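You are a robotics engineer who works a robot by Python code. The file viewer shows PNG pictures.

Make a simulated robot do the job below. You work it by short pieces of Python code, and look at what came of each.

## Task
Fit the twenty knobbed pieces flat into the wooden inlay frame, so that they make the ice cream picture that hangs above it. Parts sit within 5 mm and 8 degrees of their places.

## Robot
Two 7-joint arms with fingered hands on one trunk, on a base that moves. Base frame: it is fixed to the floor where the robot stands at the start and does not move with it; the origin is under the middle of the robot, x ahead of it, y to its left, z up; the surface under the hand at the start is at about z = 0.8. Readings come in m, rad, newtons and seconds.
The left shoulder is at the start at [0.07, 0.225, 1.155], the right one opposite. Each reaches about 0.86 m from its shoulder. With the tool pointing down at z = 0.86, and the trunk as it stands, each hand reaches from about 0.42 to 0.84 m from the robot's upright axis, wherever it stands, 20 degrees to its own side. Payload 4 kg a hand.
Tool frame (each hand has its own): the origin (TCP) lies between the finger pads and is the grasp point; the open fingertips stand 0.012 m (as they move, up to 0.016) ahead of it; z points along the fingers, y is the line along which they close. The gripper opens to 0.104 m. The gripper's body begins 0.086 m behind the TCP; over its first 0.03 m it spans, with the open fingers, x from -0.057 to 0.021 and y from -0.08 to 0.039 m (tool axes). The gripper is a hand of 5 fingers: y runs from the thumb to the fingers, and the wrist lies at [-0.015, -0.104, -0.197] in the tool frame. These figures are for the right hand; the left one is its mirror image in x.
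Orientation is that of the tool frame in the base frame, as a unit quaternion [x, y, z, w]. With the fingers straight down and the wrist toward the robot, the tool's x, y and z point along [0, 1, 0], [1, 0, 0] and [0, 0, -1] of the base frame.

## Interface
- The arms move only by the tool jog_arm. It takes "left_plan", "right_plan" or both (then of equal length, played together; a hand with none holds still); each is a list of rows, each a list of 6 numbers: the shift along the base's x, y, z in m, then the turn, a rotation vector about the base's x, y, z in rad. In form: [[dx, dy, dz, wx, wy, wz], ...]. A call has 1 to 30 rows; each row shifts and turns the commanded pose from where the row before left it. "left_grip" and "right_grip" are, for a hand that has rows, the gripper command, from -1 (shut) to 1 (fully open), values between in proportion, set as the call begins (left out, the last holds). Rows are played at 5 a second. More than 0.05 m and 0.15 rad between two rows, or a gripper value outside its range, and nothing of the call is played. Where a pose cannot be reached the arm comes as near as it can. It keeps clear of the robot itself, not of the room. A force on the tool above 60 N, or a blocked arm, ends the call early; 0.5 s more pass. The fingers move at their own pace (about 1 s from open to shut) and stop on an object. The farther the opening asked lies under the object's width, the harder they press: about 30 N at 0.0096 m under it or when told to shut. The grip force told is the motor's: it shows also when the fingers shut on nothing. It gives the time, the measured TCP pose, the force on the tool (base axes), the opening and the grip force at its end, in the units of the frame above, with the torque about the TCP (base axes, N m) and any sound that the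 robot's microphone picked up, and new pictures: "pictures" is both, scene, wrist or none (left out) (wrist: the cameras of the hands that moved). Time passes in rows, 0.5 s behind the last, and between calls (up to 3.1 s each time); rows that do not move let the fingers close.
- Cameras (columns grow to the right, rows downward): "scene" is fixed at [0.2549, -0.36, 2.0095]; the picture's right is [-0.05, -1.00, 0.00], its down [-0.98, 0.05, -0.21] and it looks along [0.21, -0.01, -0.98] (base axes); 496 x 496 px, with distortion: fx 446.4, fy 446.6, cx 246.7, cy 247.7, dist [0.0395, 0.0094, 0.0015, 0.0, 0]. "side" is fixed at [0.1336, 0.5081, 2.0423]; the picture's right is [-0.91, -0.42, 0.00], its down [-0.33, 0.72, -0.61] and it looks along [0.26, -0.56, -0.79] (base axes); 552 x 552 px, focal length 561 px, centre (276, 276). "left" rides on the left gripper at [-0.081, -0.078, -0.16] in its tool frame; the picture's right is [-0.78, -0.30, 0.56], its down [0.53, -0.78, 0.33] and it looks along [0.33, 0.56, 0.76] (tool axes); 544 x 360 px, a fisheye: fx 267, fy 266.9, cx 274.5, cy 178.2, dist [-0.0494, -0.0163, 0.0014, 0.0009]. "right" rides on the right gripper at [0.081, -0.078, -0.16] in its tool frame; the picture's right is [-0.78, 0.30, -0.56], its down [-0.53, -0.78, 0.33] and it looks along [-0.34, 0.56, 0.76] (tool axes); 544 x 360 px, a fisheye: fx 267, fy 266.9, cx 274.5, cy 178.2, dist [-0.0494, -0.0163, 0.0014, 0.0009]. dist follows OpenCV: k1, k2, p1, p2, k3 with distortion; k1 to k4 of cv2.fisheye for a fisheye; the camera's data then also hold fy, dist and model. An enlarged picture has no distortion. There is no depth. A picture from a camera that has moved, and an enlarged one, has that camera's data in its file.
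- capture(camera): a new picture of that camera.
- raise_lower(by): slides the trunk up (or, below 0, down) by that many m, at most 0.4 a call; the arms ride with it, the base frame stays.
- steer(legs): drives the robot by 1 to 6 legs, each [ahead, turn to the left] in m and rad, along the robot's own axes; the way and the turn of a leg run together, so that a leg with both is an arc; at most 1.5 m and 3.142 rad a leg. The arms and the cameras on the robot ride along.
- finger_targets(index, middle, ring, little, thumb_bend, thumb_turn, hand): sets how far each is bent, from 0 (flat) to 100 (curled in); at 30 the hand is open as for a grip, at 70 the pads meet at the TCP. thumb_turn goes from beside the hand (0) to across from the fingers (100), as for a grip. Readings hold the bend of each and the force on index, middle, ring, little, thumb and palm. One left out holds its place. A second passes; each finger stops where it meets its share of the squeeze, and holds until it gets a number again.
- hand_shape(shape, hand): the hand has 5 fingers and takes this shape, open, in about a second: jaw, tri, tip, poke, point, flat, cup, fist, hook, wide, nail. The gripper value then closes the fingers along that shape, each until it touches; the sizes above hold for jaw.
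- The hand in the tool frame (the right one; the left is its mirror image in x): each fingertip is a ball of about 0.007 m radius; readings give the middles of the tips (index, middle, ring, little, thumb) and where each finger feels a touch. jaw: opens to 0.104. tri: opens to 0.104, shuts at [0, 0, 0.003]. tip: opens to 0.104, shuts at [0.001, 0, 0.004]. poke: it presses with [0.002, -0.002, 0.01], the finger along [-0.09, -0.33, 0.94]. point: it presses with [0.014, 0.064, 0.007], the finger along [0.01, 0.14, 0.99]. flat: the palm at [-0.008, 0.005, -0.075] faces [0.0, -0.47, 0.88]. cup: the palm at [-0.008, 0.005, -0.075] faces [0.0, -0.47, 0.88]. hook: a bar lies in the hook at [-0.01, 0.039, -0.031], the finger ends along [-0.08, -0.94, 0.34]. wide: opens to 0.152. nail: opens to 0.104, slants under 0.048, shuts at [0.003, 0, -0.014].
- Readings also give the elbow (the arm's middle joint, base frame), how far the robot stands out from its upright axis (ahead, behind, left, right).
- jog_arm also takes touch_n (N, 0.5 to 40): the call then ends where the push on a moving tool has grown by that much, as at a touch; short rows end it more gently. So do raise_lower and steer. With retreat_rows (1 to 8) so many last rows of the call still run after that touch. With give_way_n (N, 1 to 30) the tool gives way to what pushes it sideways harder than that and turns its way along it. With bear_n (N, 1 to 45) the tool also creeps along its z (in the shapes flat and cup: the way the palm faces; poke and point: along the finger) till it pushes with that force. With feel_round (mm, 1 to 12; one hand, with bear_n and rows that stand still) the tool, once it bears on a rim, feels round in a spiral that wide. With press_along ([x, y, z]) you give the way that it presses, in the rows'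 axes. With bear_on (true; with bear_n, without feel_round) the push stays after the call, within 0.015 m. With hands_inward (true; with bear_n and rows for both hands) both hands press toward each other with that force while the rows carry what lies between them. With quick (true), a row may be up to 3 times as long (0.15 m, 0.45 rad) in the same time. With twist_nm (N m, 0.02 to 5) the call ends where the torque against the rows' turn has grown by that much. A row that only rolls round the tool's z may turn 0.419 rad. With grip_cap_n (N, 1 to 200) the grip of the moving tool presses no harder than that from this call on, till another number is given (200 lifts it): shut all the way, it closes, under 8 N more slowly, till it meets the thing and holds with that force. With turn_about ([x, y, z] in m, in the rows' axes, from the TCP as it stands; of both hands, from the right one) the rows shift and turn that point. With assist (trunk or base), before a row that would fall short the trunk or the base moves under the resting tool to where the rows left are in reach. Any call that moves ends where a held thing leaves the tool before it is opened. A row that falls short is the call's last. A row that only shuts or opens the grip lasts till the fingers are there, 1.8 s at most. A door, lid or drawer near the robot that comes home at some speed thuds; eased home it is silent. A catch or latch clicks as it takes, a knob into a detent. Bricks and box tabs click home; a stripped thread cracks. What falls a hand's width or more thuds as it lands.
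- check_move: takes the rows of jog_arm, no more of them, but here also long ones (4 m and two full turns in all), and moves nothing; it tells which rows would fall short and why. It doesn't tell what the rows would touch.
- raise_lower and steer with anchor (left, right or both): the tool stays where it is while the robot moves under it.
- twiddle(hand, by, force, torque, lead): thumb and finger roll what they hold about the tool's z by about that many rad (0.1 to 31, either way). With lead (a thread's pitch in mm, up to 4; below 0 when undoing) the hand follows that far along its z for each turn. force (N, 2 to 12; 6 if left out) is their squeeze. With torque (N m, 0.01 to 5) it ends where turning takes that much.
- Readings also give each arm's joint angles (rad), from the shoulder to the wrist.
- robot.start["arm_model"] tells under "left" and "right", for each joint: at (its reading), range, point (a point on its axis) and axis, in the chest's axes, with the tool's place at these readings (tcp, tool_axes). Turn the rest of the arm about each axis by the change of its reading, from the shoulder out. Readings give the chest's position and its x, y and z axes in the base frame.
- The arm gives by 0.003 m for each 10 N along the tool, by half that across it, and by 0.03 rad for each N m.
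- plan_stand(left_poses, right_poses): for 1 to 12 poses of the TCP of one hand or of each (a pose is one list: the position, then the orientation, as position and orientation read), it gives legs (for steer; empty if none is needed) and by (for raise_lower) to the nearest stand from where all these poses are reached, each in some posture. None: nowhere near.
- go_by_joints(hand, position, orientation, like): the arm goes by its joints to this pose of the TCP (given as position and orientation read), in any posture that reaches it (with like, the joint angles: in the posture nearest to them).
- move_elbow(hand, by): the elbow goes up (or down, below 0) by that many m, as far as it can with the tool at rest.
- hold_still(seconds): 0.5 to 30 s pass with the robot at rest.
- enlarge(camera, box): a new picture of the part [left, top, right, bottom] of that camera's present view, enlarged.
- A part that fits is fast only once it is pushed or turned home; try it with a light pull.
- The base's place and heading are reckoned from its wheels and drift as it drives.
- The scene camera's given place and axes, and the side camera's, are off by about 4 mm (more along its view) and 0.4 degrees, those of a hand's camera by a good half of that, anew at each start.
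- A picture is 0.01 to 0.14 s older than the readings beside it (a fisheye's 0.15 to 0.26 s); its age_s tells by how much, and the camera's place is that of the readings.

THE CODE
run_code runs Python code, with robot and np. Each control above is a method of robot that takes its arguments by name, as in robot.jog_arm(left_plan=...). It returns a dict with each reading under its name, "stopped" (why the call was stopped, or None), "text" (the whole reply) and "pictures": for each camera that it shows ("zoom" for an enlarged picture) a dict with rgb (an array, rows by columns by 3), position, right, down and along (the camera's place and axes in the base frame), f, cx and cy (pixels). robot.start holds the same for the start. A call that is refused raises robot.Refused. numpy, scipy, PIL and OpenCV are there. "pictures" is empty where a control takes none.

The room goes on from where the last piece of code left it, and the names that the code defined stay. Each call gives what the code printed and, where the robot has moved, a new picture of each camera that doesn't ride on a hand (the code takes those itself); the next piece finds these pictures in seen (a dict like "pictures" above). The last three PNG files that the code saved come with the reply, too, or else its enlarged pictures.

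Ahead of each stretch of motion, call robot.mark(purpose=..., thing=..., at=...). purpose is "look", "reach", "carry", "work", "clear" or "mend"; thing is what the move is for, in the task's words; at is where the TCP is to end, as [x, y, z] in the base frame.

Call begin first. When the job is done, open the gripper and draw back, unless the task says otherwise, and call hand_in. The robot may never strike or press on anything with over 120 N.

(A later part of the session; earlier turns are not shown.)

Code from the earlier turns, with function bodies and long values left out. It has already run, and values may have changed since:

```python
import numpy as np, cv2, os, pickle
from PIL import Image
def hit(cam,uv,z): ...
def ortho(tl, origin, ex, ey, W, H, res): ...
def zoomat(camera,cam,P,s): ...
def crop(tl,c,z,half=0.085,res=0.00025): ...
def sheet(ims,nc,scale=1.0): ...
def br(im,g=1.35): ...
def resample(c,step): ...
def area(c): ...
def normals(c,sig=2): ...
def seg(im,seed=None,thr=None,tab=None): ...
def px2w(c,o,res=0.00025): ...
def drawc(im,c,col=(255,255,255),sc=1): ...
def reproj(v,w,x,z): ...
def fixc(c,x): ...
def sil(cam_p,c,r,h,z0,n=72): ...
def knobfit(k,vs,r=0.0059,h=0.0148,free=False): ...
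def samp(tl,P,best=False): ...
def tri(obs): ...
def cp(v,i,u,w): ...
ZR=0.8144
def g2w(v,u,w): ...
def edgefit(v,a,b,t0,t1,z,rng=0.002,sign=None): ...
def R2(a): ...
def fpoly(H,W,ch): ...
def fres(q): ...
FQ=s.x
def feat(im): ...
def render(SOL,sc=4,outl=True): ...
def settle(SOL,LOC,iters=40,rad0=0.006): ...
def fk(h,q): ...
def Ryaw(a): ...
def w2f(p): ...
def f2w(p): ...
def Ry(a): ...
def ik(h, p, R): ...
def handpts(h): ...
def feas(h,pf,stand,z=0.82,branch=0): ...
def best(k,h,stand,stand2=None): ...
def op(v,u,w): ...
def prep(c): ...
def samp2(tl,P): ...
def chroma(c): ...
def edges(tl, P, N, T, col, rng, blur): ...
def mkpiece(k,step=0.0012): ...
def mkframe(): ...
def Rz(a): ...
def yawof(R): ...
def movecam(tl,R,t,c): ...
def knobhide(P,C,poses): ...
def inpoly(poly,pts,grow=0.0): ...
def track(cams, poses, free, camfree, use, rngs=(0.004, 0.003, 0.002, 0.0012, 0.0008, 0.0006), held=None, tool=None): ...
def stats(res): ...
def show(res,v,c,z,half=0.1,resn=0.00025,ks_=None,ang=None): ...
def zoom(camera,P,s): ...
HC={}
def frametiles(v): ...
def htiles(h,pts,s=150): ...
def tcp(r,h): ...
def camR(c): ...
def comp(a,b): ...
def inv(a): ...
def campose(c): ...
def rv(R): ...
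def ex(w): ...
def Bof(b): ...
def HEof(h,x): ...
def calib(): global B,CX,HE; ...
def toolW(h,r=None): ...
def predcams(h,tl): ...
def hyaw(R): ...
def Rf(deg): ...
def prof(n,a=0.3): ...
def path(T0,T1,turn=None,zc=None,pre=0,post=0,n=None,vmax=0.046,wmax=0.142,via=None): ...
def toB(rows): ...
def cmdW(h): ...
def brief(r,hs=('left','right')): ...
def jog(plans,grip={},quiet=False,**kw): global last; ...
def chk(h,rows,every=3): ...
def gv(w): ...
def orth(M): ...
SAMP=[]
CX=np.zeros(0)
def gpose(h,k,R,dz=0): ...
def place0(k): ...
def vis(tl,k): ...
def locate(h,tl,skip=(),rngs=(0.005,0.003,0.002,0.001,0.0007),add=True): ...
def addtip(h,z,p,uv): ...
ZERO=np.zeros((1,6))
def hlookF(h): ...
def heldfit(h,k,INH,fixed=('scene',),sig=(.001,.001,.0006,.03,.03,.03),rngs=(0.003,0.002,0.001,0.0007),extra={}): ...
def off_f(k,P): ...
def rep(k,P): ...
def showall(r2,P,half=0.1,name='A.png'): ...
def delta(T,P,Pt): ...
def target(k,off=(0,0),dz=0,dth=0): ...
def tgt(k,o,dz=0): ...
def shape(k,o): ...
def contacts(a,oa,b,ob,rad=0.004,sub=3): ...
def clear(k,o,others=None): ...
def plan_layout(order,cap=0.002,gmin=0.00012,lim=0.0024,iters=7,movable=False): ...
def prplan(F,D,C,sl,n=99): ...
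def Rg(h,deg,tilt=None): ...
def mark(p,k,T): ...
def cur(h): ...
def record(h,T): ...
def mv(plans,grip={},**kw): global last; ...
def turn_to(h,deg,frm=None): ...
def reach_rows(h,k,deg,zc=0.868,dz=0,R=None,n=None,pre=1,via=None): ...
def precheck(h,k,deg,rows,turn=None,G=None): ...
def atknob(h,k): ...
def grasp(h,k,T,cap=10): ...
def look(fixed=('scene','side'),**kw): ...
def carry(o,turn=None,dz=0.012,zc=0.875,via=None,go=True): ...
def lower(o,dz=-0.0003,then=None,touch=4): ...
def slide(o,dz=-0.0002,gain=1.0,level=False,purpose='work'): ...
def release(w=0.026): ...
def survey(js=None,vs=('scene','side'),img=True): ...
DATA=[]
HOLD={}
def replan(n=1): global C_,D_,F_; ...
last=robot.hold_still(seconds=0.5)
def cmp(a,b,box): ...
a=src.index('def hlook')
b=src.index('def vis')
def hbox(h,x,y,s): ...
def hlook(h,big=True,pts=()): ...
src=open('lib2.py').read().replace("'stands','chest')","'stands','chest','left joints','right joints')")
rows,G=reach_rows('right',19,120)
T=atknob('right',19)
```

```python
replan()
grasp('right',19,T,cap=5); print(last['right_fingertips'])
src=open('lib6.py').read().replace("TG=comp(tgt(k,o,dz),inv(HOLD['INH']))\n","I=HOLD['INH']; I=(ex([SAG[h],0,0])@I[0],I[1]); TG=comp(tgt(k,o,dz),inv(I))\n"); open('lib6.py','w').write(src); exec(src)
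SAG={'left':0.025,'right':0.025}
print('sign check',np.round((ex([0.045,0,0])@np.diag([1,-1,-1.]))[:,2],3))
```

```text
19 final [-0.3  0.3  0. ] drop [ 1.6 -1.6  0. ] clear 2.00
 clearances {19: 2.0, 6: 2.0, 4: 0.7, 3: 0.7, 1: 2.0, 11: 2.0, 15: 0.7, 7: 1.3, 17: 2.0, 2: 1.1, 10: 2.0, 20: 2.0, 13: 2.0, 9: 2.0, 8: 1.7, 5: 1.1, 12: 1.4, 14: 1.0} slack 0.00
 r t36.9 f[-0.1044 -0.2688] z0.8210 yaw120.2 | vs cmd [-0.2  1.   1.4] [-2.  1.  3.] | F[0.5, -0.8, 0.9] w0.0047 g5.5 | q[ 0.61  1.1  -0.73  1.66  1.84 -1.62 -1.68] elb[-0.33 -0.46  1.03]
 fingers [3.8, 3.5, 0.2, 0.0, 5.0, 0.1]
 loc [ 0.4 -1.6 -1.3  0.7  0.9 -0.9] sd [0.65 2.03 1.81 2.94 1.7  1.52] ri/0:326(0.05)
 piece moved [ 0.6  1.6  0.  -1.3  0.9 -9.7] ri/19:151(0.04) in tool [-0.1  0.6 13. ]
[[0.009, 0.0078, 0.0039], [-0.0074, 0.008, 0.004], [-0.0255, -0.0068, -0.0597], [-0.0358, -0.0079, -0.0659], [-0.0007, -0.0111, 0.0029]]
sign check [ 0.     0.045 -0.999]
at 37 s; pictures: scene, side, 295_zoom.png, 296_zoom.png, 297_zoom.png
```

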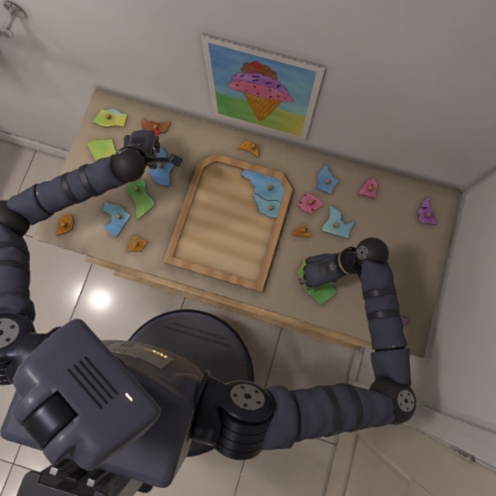

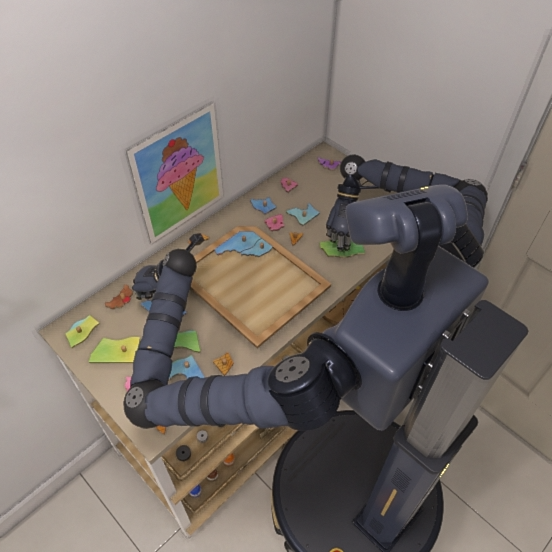

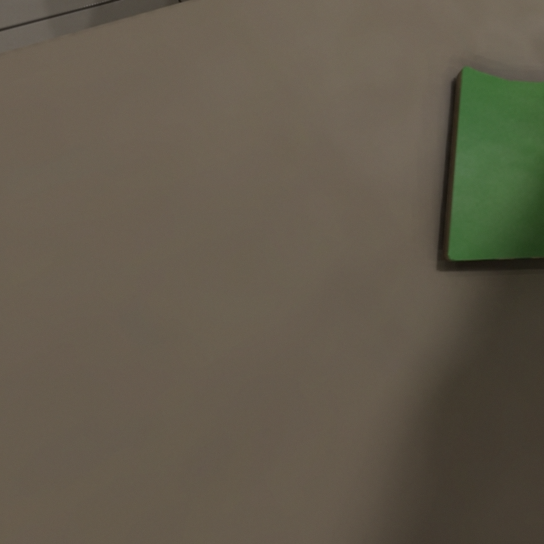

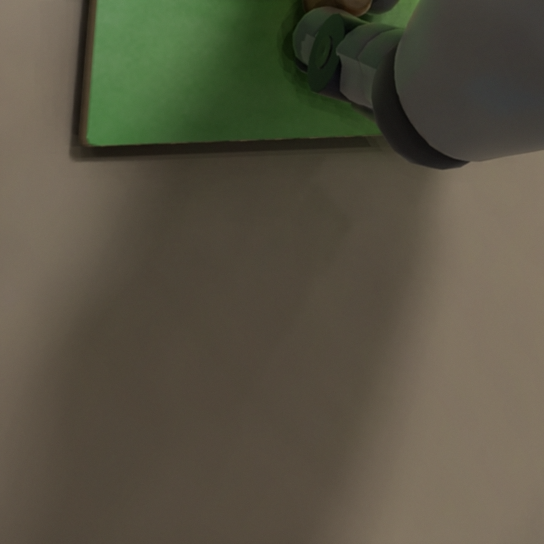

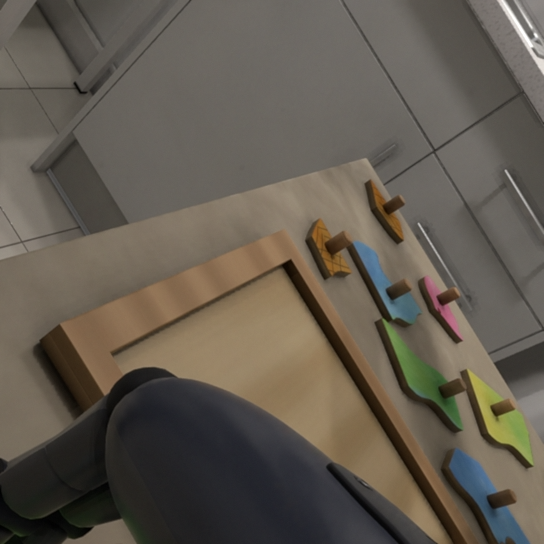

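```python
SAMP.pop(); DATA.pop(); calib()
src=open('lib3.py').read().replace("if add: SAMP.append","if add and res['sd'][h][:3].max()<0.0006: SAMP.append").replace("def locate(h,tl,skip=(),rngs=(0.005,0.003,0.002,0.001,0.0007),add=True):\n    t2=predcams(h,tl)","def locate(h,tl,skip=(),rngs=(0.005,0.003,0.002,0.001,0.0007),add=True,prior=None):\n    t2=predcams(h,tl) if prior is None else movecam(tl,comp(prior,HE[h])[0]@camR(tl[0]).T,comp(prior,HE[h])[1]-tl[0]['position'],tl[0]['position'])\n    sg=[.003]*3+[.01]*3 if prior is None else [.0005]*3+[.002]*3\n    pass").replace("{h:([.003]*3+[.01]*3,T[1])}","{h:(sg,T[1])}")
open('lib3.py','w').write(src); exec(src)
src=open('lib6.py').read().replace("locate(h,tl,skip=[k]); T=","locate(h,tl,skip=[k],prior=(T[0],T[1]+d*0.85),add=False); T=").replace("def grasp(h,k,T,cap=10)","def grasp(h,k,T,cap=5)").replace("r2=r2); calib()","r2=r2); calib(); Image.fromarray(show(r2,h,P[1],P[1][2],0.08,0.0004)).save('C.png')"); open('lib6.py','w').write(src); exec(src)
if carry(D_[19]): look()
print('in hand',np.round(HOLD['INH'][1]*1e3,1),np.round(HOLD['INH'][0][:,2]*1e3),last['right_fingertips'])
```

```text
23 every row is in reach
 r t42.3 f[-0.1185  0.0623] z0.8415 yaw-24.3 | vs cmd [-1.1  1.2  2.2] [-2. -2.  3.] | F[0.5, -0.3, 0.4] w0.0054 g5.2 | q[ 1.44  0.11 -1.88  2.07  0.86 -1.88  2.43] elb[-0.11 -0.18  1.11]
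 fingers [2.2, 2.3, 0.0, 0.0, 3.8, 0.1]
 loc [-0.5  1.2 -1.   1.9  0.3 -1.1] sd [0.08 0.1  0.26 0.58 1.25 0.44] ri/4:132(0.04) ri/6:56(0.08) ri/9:26(0.07) ri/16:161(0.11) ri/18:257(0.06) ri/0:421(0.14)
 held [ 0.2   0.89 -0.07 -1.15 -9.4  42.63] sd [0.09 0.12 0.34 8.16 7.27 2.94] ri/19:106(0.10) sc/19:32(0.08) si/19:129(0.05)
 tool err [-0.93  0.67  2.18] [ 1.5 -1.8  0.9]
piece 19 off X0.56 Y0.01 th43.5mrad z13.11 tilt(-34,5) clear {0: -1.27}
in hand [ 0.6  0.1 13.1] [   -7.     5. -1000.] [[0.0087, 0.007, 0.0041], [-0.0077, 0.0077, 0.0037], [-0.0256, -0.0051, -0.0644], [-0.0371, -0.0061, -0.0698], [-0.0008, -0.0111, 0.0022]]
at 42 s; pictures: scene, side, A.png
```

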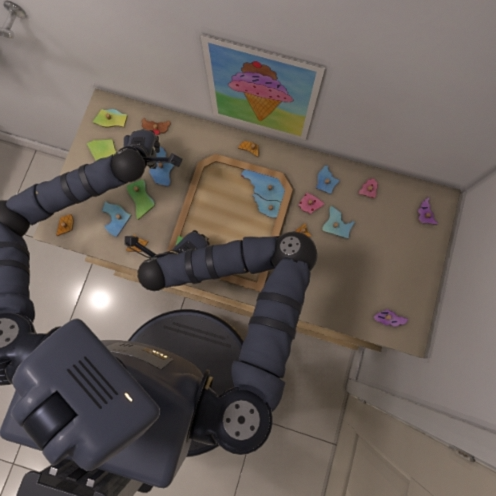

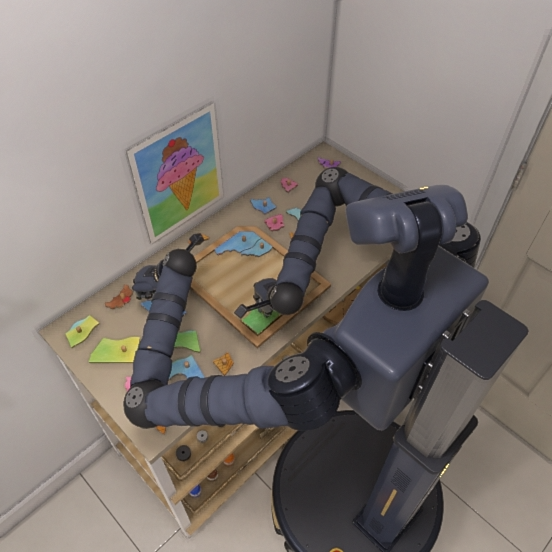

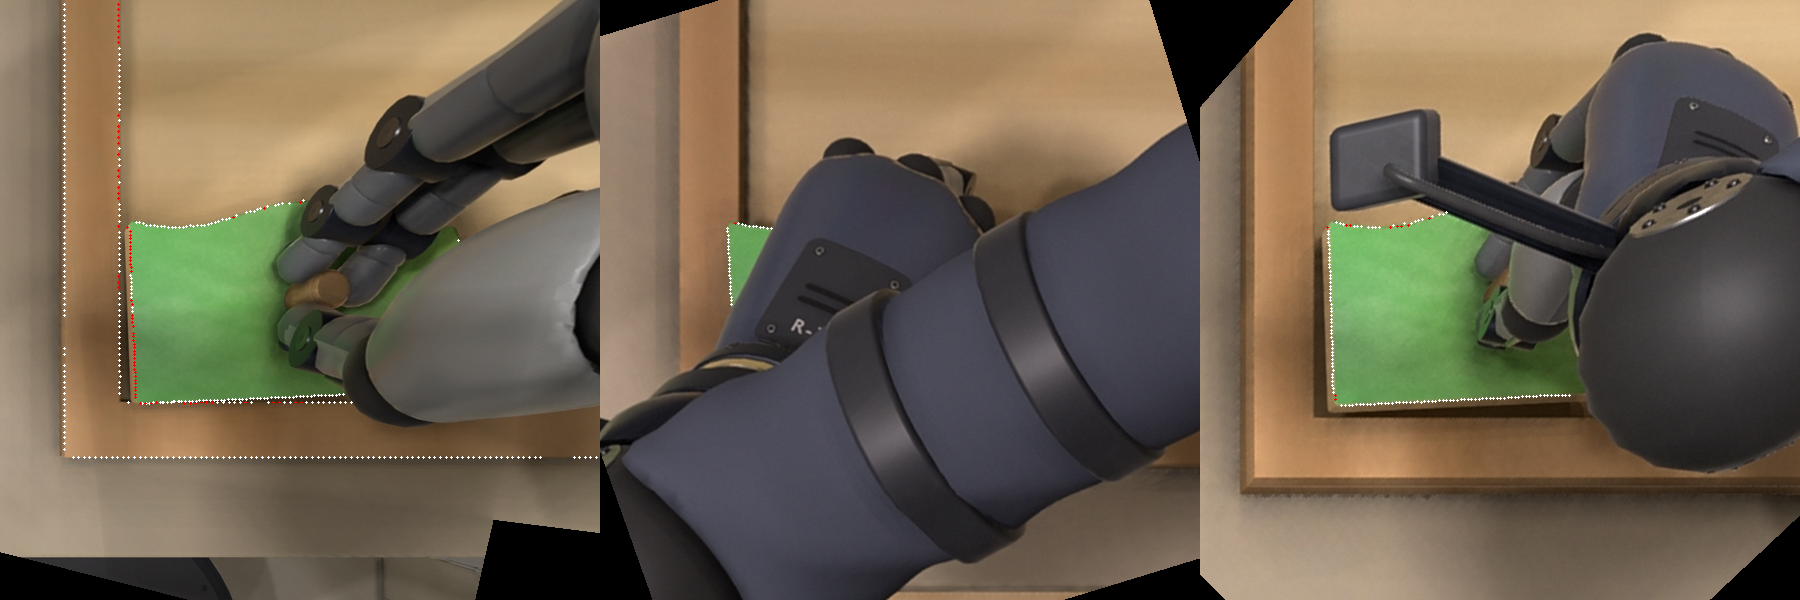

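```python
SAG={'left':0.0,'right':0.0}
lower(D_[19],then=F_[19]+[-0.0003,0.0003,0]); look()
```

```text
r t44.0 f[-0.1169  0.0598] z0.8269 yaw-26.7 | vs cmd [ 0.  -2.4  2. ] [ 2. -4.  5.] | F[0.2, -1.0, 4.9] w0.0053 g5.2 | q[ 1.4   0.12 -1.88  2.03  0.86 -1.86  2.43] elb[-0.11 -0.19  1.1 ]
 STOPPED stopped in row 6 (right hand): the force on the tool changed by as much as was asked; the commanded pose now lies on the row's line, as far along as the tool got
  > stopped in row 6 (right hand): the force on the tool changed by as much as was asked; the commanded pose now lies on the row's line, as far along as the tool got
 r t44.5 f[-0.1166  0.0597] z0.8268 yaw-26.7 | vs cmd [ 0.3 -0.2 -0.1] [-2. -1.  0.] | F[0.5, 0.3, 4.9] w0.0053 g4.8 | q[ 1.4   0.12 -1.88  2.03  0.86 -1.86  2.43] elb[-0.11 -0.19  1.1 ]
 loc [-1.1  1.1  0.6  1.3  1.5  0.4] sd [0.08 0.09 0.25 0.53 1.28 0.44] ri/4:78(0.05) ri/6:23(0.05) ri/9:13(0.14) ri/16:177(0.11) ri/18:260(0.07) ri/0:401(0.09)
 held [  0.08  -0.38   0.14   2.16   4.06 -35.12] sd [0.11 0.12 0.3  7.51 6.55 3.01] ri/19:150(0.07) sc/19:32(0.12) si/19:159(0.05)
 tool err [ 2.42 -2.47 -0.11] [ 2.3 -0.4  2.1]
piece 19 off X2.05 Y-2.18 th-33.1mrad z-1.27 tilt(4,-3) clear {0: 0.56}
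at 45 s; pictures: scene, side, A.png
```

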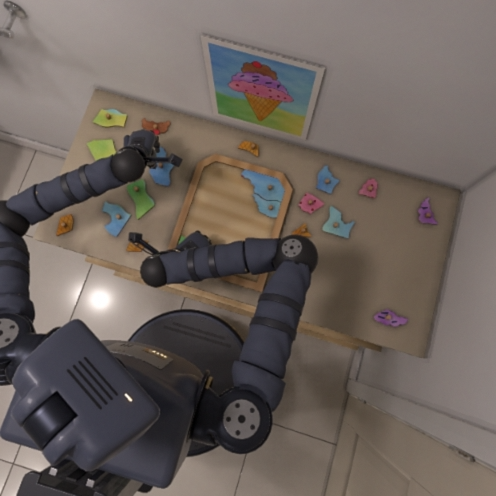

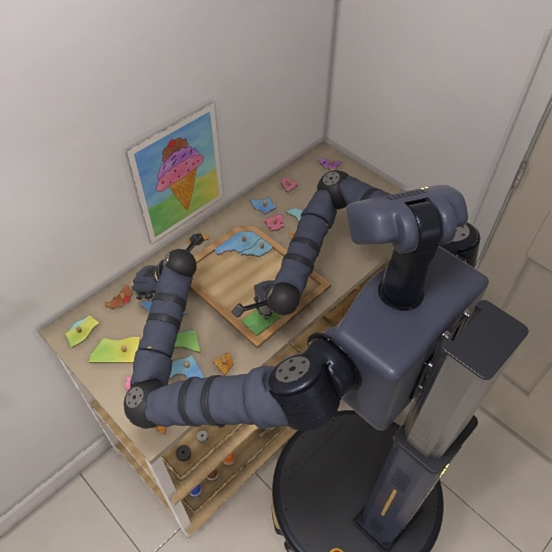

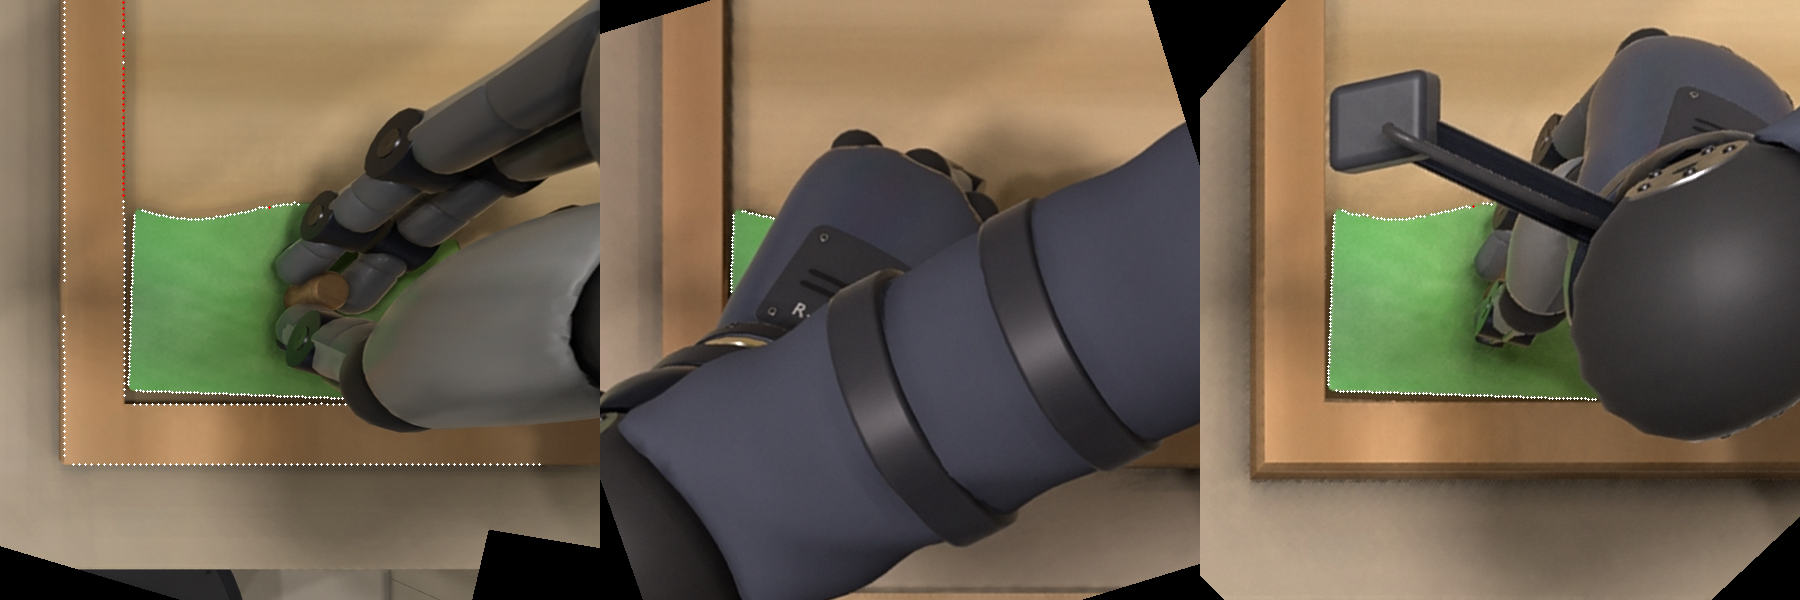

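```python
print(last['right_fingertips'],last['right_finger forces'])
slide(F_[19]+[-0.0003,0.0003,0],dz=0.0007); look(); print(last['right_fingertips'],last['right_finger forces'])
```

```text
[[0.0091, 0.0065, 0.0043], [-0.0087, 0.0073, 0.0028], [-0.0256, -0.0051, -0.0644], [-0.0371, -0.0061, -0.0698], [-0.0008, -0.0111, 0.0022]] [7.1, 2.1, 0.1, 0.0, 5.0, 0.0]
 r t45.4 f[-0.1201  0.0633] z0.8281 yaw-25.2 | vs cmd [-0.3  0.8  0.2] [-2. -1. -7.] | F[1.0, -1.5, 3.0] w0.0053 g4.7 | q[ 1.4   0.11 -1.88  2.04  0.85 -1.86  2.42] elb[-0.11 -0.19  1.1 ]
 loc [-0.5 -0.1  0.6  1.1  1.1  0.8] sd [0.08 0.11 0.27 0.62 1.31 0.52] ri/4:83(0.04) ri/6:41(0.07) ri/9:20(0.09) ri/16:179(0.11) ri/18:260(0.07) ri/0:352(0.11)
 held [ 0.22 -0.59  0.06 13.54  8.13  0.79] sd [0.09 0.1  0.41 8.58 7.13 2.57] ri/19:145(0.04) sc/19:29(0.04) si/19:129(0.04)
 tool err [ 0.05  0.02 -0.96] [-2.3 -0.4 -6.1]
piece 19 off X-0.12 Y0.10 th-5.3mrad z-1.20 tilt(16,-10) clear {0: -0.03}
[[0.0095, 0.0079, 0.0037], [-0.0087, 0.0073, 0.0028], [-0.0256, -0.0051, -0.0644], [-0.0371, -0.0061, -0.0698], [-0.0001, -0.0098, 0.0022]] [6.2, 3.1, 0.0, 0.1, 3.4, 0.0]
at 45 s; pictures: scene, side, A.png
```

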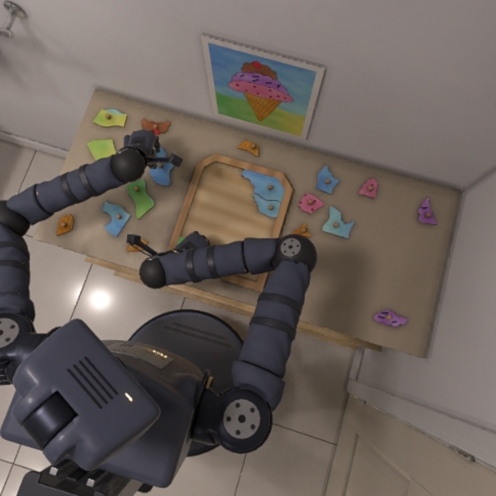

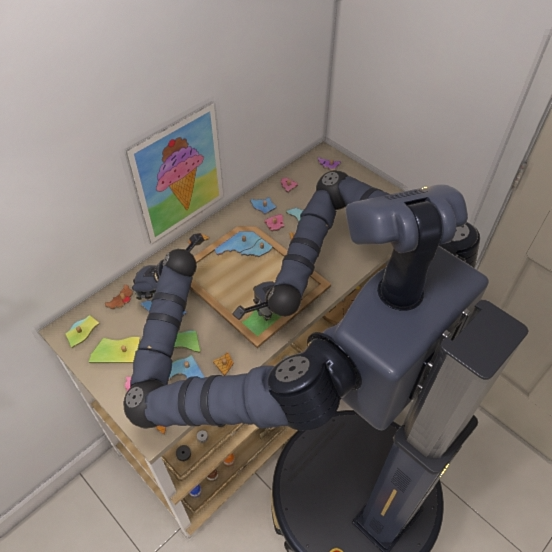

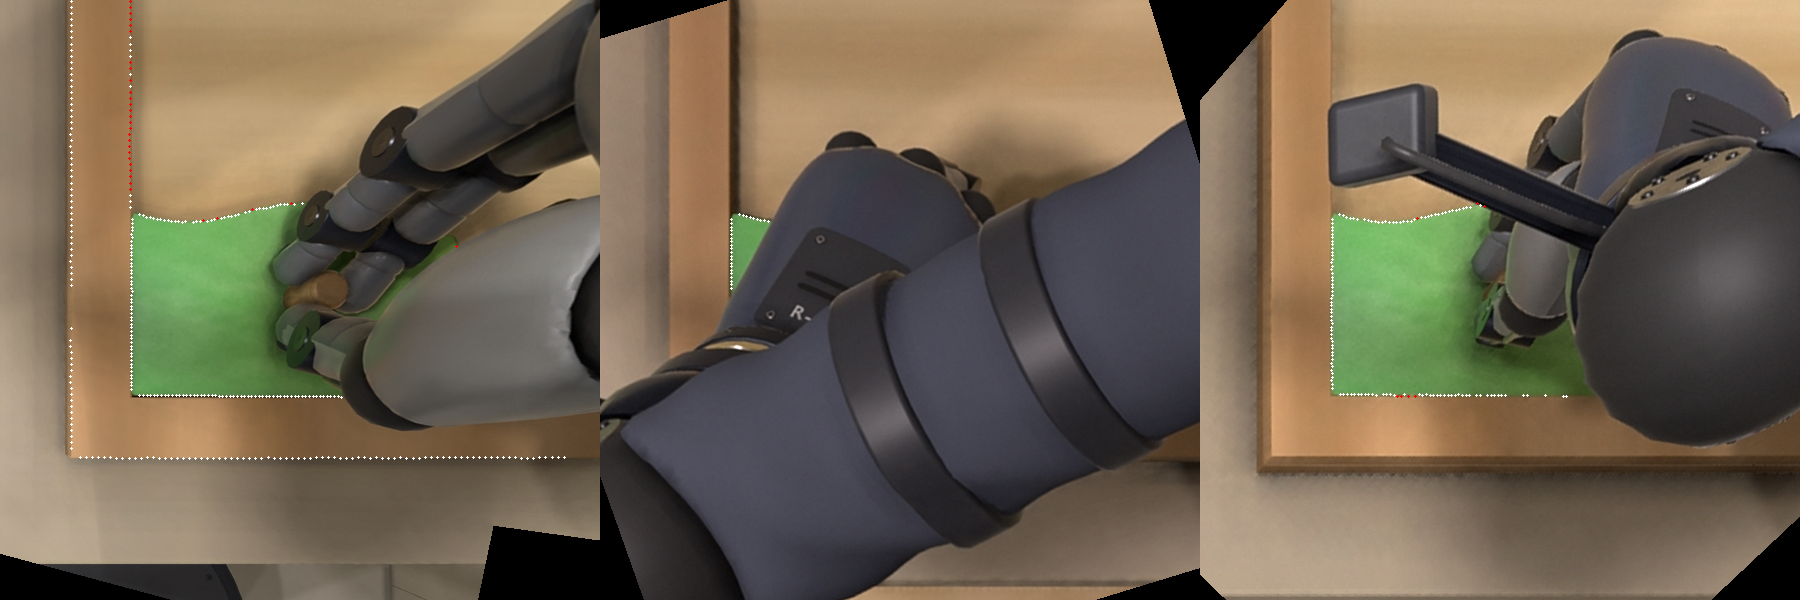

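```python
GOFF={h:np.array([0.0,-0.0005,0.015]) for h in HC}
ORDER=[4,6,3,1,11,15,7,17,2,10,20,13,9,8,5,12,14]
rr,Gr=reach_rows('right',11,30,dz=0.04,zc=0.875); precheck('right',11,30,rr,G=gpose('right',11,Rg('right',30),0.04))
release()
tl=hlook('left'); res,cpw=locate('left',tl); Tl=comp(cpw,inv(HE['left'])); record('left',Tl)
z=hbox('left',215,170,110); ft=np.array(last['left_fingertips']); he=HE['left']
im=np.ascontiguousarray(cv2.resize(br(z['rgb'],1.8),None,fx=2,fy=2,interpolation=cv2.INTER_CUBIC)); ZL=z; FTL=ft
for p in ft[[0,1,4]]:
    q=he[0].T@(p-he[1]); uv=(q[:2]/q[2]*z['f']+[z['cx'],z['cy']])*2+0.5; print(uv); cv2.circle(im,tuple(np.round(uv).astype(int)),int(0.007*2*z['f']/q[2]),(255,255,0),1)
Image.fromarray(im).save('A.png')
```

```text
check 11 right hand would fall short: row 8, 9 (row 8: the arm would meet the other arm; short by 0.011 m and 0.052 rad; the last pose is in reach with the trunk moved by -0.1 m; with assist the robot looks for a place from which the rows are in reach)
 loc [0.9 0.5 0.1 0.5 0.7 0.7] sd [0.12 0.07 0.1  0.7  1.23 0.37] le/1:26(0.03) le/2:69(0.17) le/3:99(0.02) le/4:238(0.05) le/6:181(0.05) le/7:5(0.03) le/10:43(0.05) le/0:230(0.03)
[687.43459416 273.23783434]
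[502.15535812 377.57766151]
[764.36459896 810.8601836 ]
at 47 s; pictures: scene, side, A.png
```

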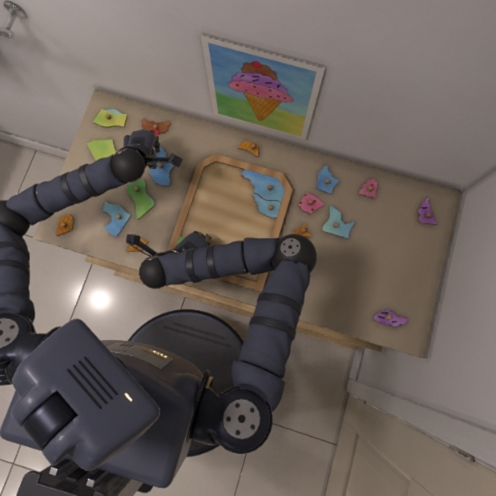

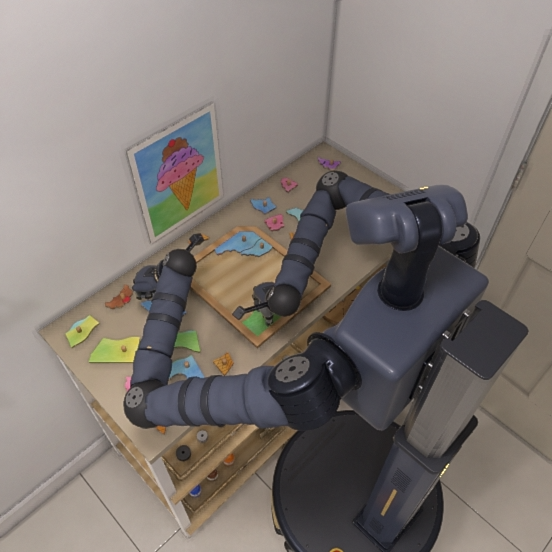

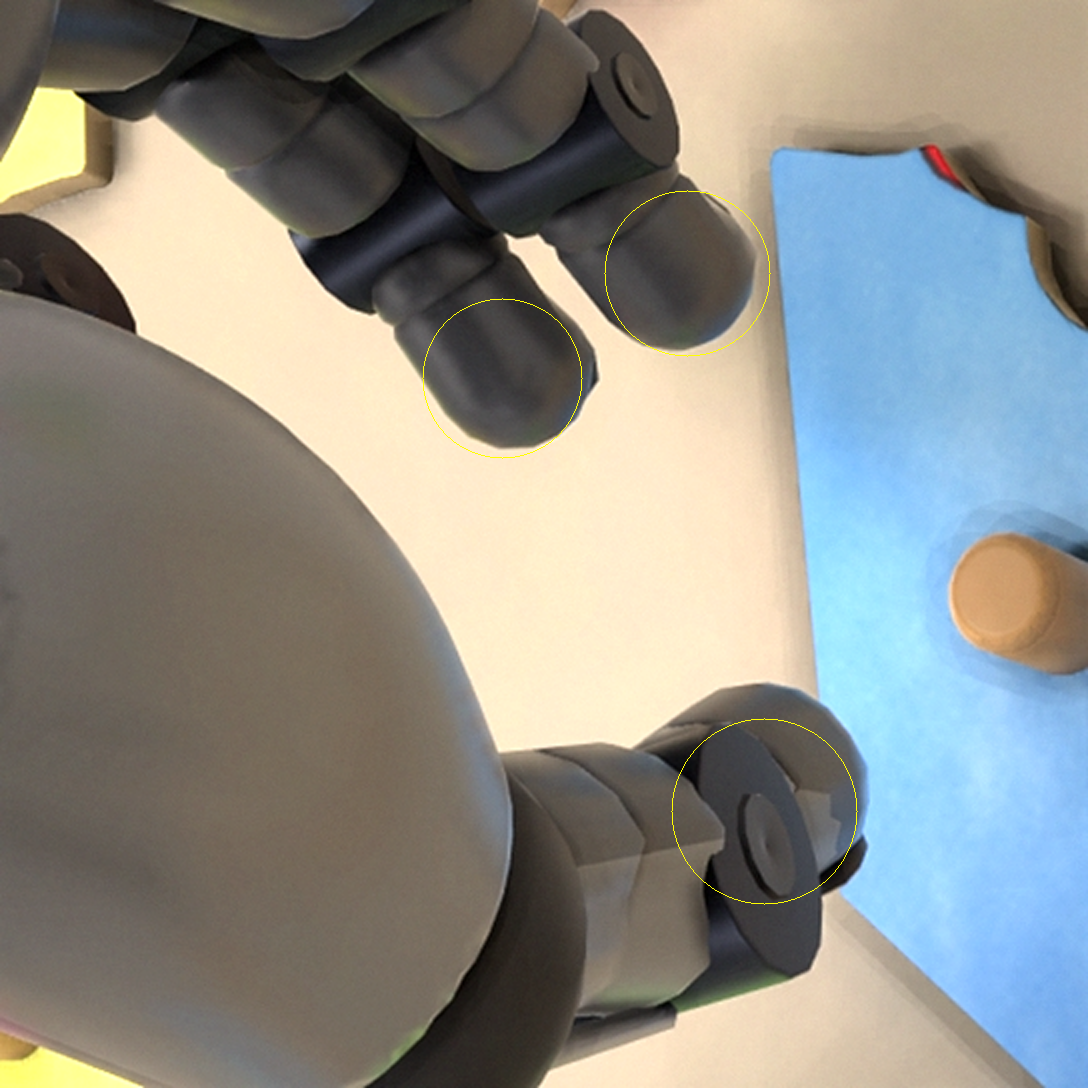

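```python
for p,uv in [(FTL[0],(673,267)),(FTL[1],(511,368)),(FTL[4],(765,788))]: addtip('left',ZL,p,(np.array(uv)-0.5)/2)
calib(); print(np.round(CX*1e3,1)); Tl=comp(cpw,inv(HE['left']))
rr,Gr=reach_rows('right',11,30,dz=0.04,zc=0.875); print(chk('right',rr))
G=gpose('left',4,Rg('left',20)); rl=path(Tl,G,zc=Tl[1][2]-0.015,post=2,n=7); print(np.round(rl,3)); precheck('left',4,20,rl)
rl=np.vstack([np.zeros((max(0,len(rr)-len(rl)),6)),rl])
mark('reach',4,G)
r=mv({'right':np.vstack([rr,ZERO,ZERO]),'left':np.vstack([rl,ZERO,ZERO])},{'right':gv(0.028)})
T=atknob('left',4); survey()
```

```text
[ 0.3  0.1 -0.8  1.5  3.1  4.3 -3.3  2.7  3.1 -3.9  2.5 -1.3  1.  -1.5
  1.8  0.  -5.5 -2.4 -8.5]
every row is in reach
[[ 0.    -0.    -0.001  0.    -0.001  0.   ]
 [ 0.001 -0.001 -0.003  0.001 -0.002  0.001]
 [ 0.001 -0.001 -0.004  0.001 -0.002  0.002]
 [ 0.001 -0.001 -0.006  0.001 -0.002  0.001]
 [ 0.    -0.    -0.017  0.    -0.001  0.   ]
 [ 0.     0.    -0.018  0.     0.     0.   ]
 [ 0.     0.    -0.009  0.     0.     0.   ]]
check 4 every row is in reach
 r t49.9 f[ 0.1834 -0.2251] z0.8596 yaw29.8 | vs cmd [ 1.4  0.6 -0.9] [-2. -0. -3.] | F[-0.4, 0.4, -0.3] w0.0274 g0.0 | q[ 1.52  0.78 -1.84  1.16  1.79 -0.63 -0.22] elb[-0.19 -0.38  1.14]
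 l t49.9 f[0.0931 0.2383] z0.8217 yaw20.3 | vs cmd [1.  1.8 1.3] [-7. -2.  0.] | F[-0.4, 0.5, 0.9] w0.0283 g0.0 | q[ 0.93  0.59 -1.12  1.67  0.44 -1.47  1.27] elb[-0.22  0.45  1.  ]
 loc [ 0.1  0.4 -1.6  0.1 -2.2 -0.7] sd [0.07 0.05 0.09 1.26 1.32 0.64] le/2:76(0.12) le/3:32(0.07) le/4:154(0.04) le/6:139(0.05) le/10:11(0.05) le/0:195(0.02)
 knob in tool [ 0.5 -0.9 15.7]
  piece 18 off X0.07 Y-0.27 th-0.7mrad z-0.79 tilt(2,-1) chg [-0.   0.   0.1] sd [0.09 0.1  0.16 2.24] 
  piece 16 off X-0.85 Y-0.27 th15.3mrad z-0.95 tilt(-7,0) chg [-0.   0.   0.3] sd [0.08 0.13 0.19 3.33] 
  piece 19 off X0.05 Y0.06 th-4.4mrad z-1.39 tilt(9,-11) chg [ 0.2 -0.   0.9] sd [0.08 0.09 0.2  2.16]
at 50 s; pictures: scene, side, B.png
```

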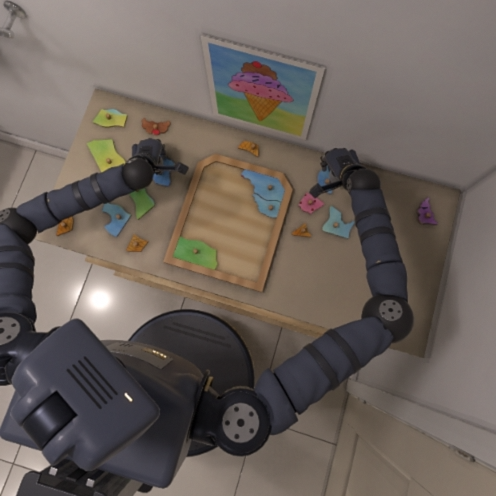

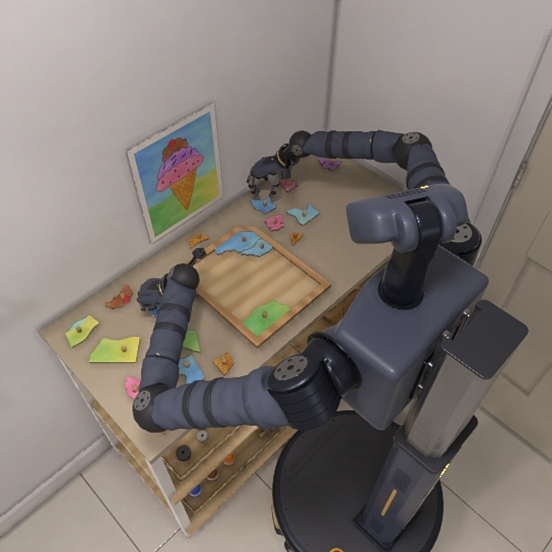

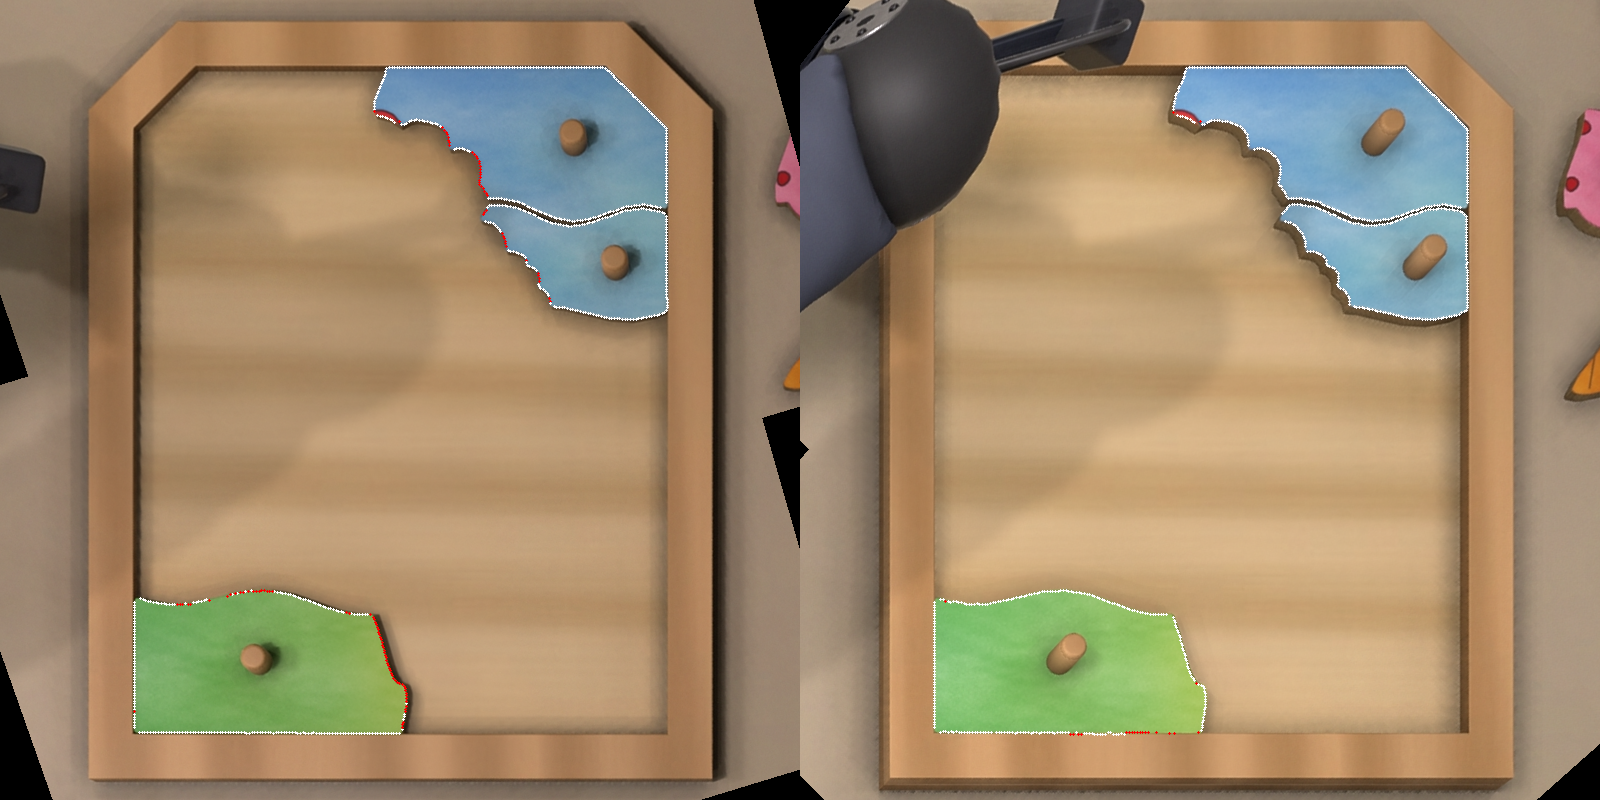

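```python
grasp('left',4,T,cap=7); print(last['left_fingertips'])
if carry(np.array([-0.002,-0.002,0]),dz=0.013): look()
print('in hand',np.round(HOLD['INH'][1]*1e3,1),np.round(HOLD['INH'][0][:,2]*1e3),last['left_fingertips'])
```

```text
l t51.4 f[0.0933 0.2386] z0.8219 yaw20.3 | vs cmd [1.2 2.  1.5] [-4. -2.  0.] | F[0.0, 0.2, 0.7] w0.0032 g7.1 | q[ 0.93  0.6  -1.12  1.68  0.44 -1.47  1.27] elb[-0.22  0.45  1.  ]
 fingers [2.8, 3.5, 0.0, 0.0, 5.8, 0.1]
 loc [-0.   0.1  0.9 -0.2  0.2  0.3] sd [0.1  0.06 0.11 1.05 1.45 0.6 ] le/2:66(0.26) le/3:36(0.04) le/6:139(0.06) le/10:11(0.01) le/0:195(0.02)
 piece moved [ 1.5  0.3 -0.1  2.1 -0.3  3. ] le/4:178(0.05) in tool [ 0.6  0.6 16.7]
[[-0.0091, 0.0078, 0.0042], [0.009, 0.0077, 0.0041], [0.0251, -0.0069, -0.0574], [0.0357, -0.0084, -0.0643], [-0.0003, -0.0107, 0.0026]]
17 every row is in reach
 l t55.4 f[0.1165 0.0681] z0.8426 yaw-72.3 | vs cmd [-1.3  3.9  1.2] [ 1.  4. -3.] | F[-0.7, -0.7, -0.3] w0.0023 g6.9 | q[ 1.13  0.28 -1.13  1.1   1.44 -1.09 -0.65] elb[-0.15  0.36  1.03]
 fingers [3.8, 4.8, 0.0, 0.0, 6.9, 0.1]
 loc [ 1.1  1.5 -1.2 -1.2  0.7 -0.8] sd [0.16 0.1  0.23 0.86 1.07 0.7 ] le/10:1(0.42) le/11:164(0.13) le/14:94(0.20) le/16:183(0.07) le/17:89(0.06) le/18:252(0.09) le/0:257(0.07)
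 held [-0.17 -0.77  0.09 17.3   5.27 30.95] sd [0.1  0.1  0.22 6.26 6.43 2.63] le/4:176(0.08) sc/4:158(0.11) si/4:168(0.09)
 tool err [-1.64  1.76 -1.15] [ 3.3 -1.7 -1. ]
piece 4 off X-3.50 Y-0.96 th29.9mrad z10.94 tilt(10,-18) clear {0: 1.54, 18: -0.02}
in hand [ 0.5  1.4 16.6] [    1.    30. -1000.] [[-0.0091, 0.0069, 0.0034], [0.0079, 0.006, 0.0038], [0.0239, -0.005, -0.0646], [0.0374, -0.0065, -0.0714], [-0.0014, -0.0108, 0.0032]]
at 55 s; pictures: scene, side, C.png, A.png
```

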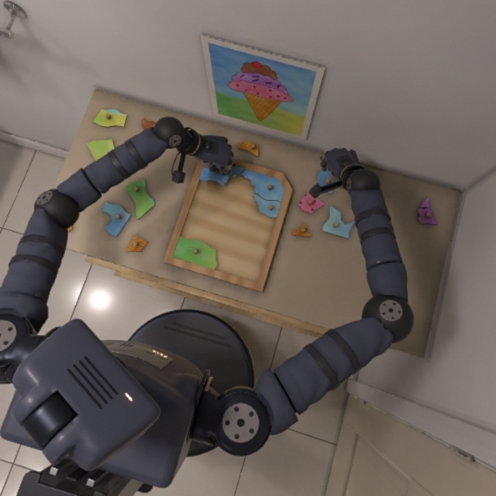

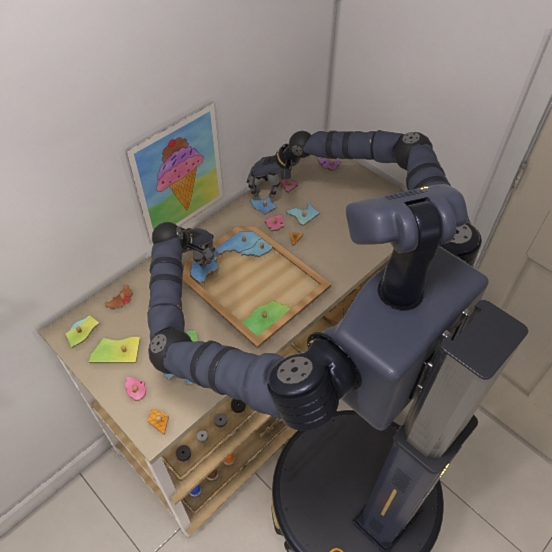

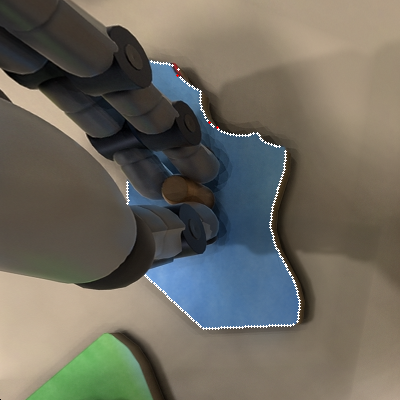

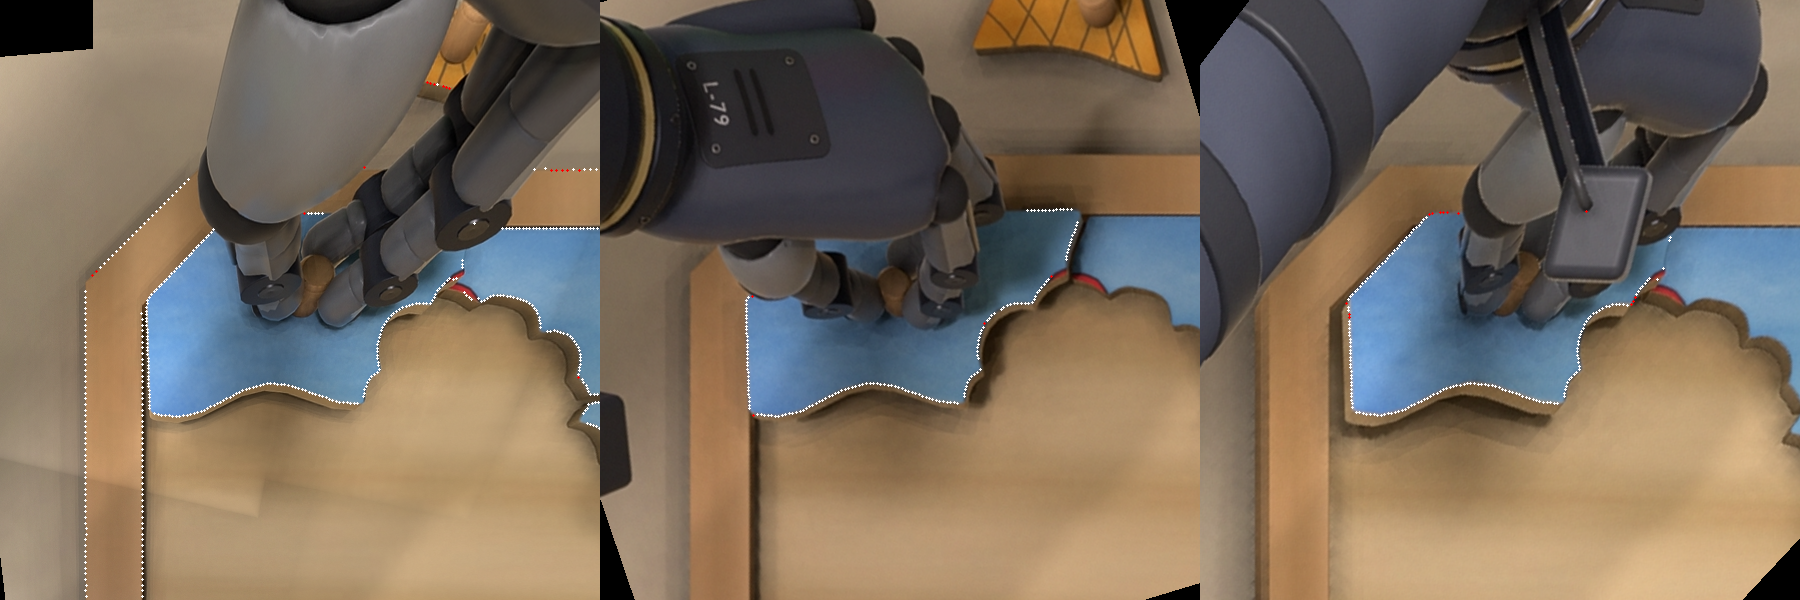

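```python
lib=r'''
def tgt2(k,o,dz,n=(0,0)):
    R,t=tgt(k,np.asarray(o,float),dz); return ex(Rz(FQ[2])@[-n[1],n[0],0])@R,t
def through(way,touch=None,purpose='carry',tail=2):
    # way: list of (piece pose, rows, kind); 'v' does the sideways part first
    h,k=HOLD['h'],HOLD['k']; T,P=HOLD['T'],HOLD['P']; rows=[]
    for Pt,n,kind in way:
        d,Tt=delta(T,P,Pt); lat=d*[1,1,0,1,1,1]; dn=d*[0,0,1,0,0,0]
        if kind=='v':
            wz=np.array([0.1]+[1]*(n-2)+[0.6]) if n>2 else np.array([0.2,1.]); wz=wz/wz.sum(); wl=np.r_[0.75,0.25,np.zeros(n-2)]
            rows+=[lat*a+dn*b for a,b in zip(wl,wz)]
        else: rows+=[d/n]*n
        T,P=Tt,Pt
    mark(purpose,k,T); HOLD['Tt']=T
    return mv({h:np.array(rows+[ZERO[0]]*tail)},**({} if touch is None else dict(touch_n=touch)))
'''
open('lib7.py','w').write(lib); exec(lib)
through([(tgt2(4,[-0.0016,-0.0018,0],0.0043,(0,0.07)),4,'v'),(tgt2(4,[0.0007,0.0009,0],0.0043,(0,0.07)),2,'l'),(tgt2(4,[0.0006,0.0007,0],0.0002),3,'l')],touch=8)
look(); print(last['left_fingertips'],last['left_finger forces'])
```

```text
l t57.8 f[0.1202 0.0689] z0.8307 yaw-74.0 | vs cmd [-0.7 -0.9 -0.1] [-2.  3. -0.] | F[-1.3, 0.7, -0.1] w0.0022 g6.9 | q[ 1.11  0.26 -1.11  1.04  1.47 -1.09 -0.75] elb[-0.15  0.35  1.02]
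 loc [ 1.1  2.3 -1.1 -3.1  1.6  0. ] sd [0.15 0.12 0.23 0.89 1.14 0.79] le/11:153(0.14) le/14:98(0.15) le/16:179(0.07) le/17:86(0.09) le/18:252(0.10) le/0:231(0.12)
 held [-0.14 -0.38 -0.16 -5.38 35.4  -0.27] sd [0.1  0.1  0.23 7.06 6.26 2.87] le/4:97(0.15) sc/4:155(0.06) si/4:147(0.09)
 tool err [ 0.42 -0.45  0.55] [-5.3  1.4  0.1]
piece 4 off X1.00 Y-0.24 th-0.3mrad z-0.41 tilt(33,22) clear {0: -0.61, 18: 0.94}
[[-0.0091, 0.0069, 0.0034], [0.0079, 0.006, 0.0038], [0.0239, -0.005, -0.0646], [0.0374, -0.0065, -0.0714], [-0.0014, -0.0108, 0.0032]] [4.5, 4.5, 0.0, 0.1, 7.2, 0.0]
at 58 s; pictures: scene, side, A.png
```

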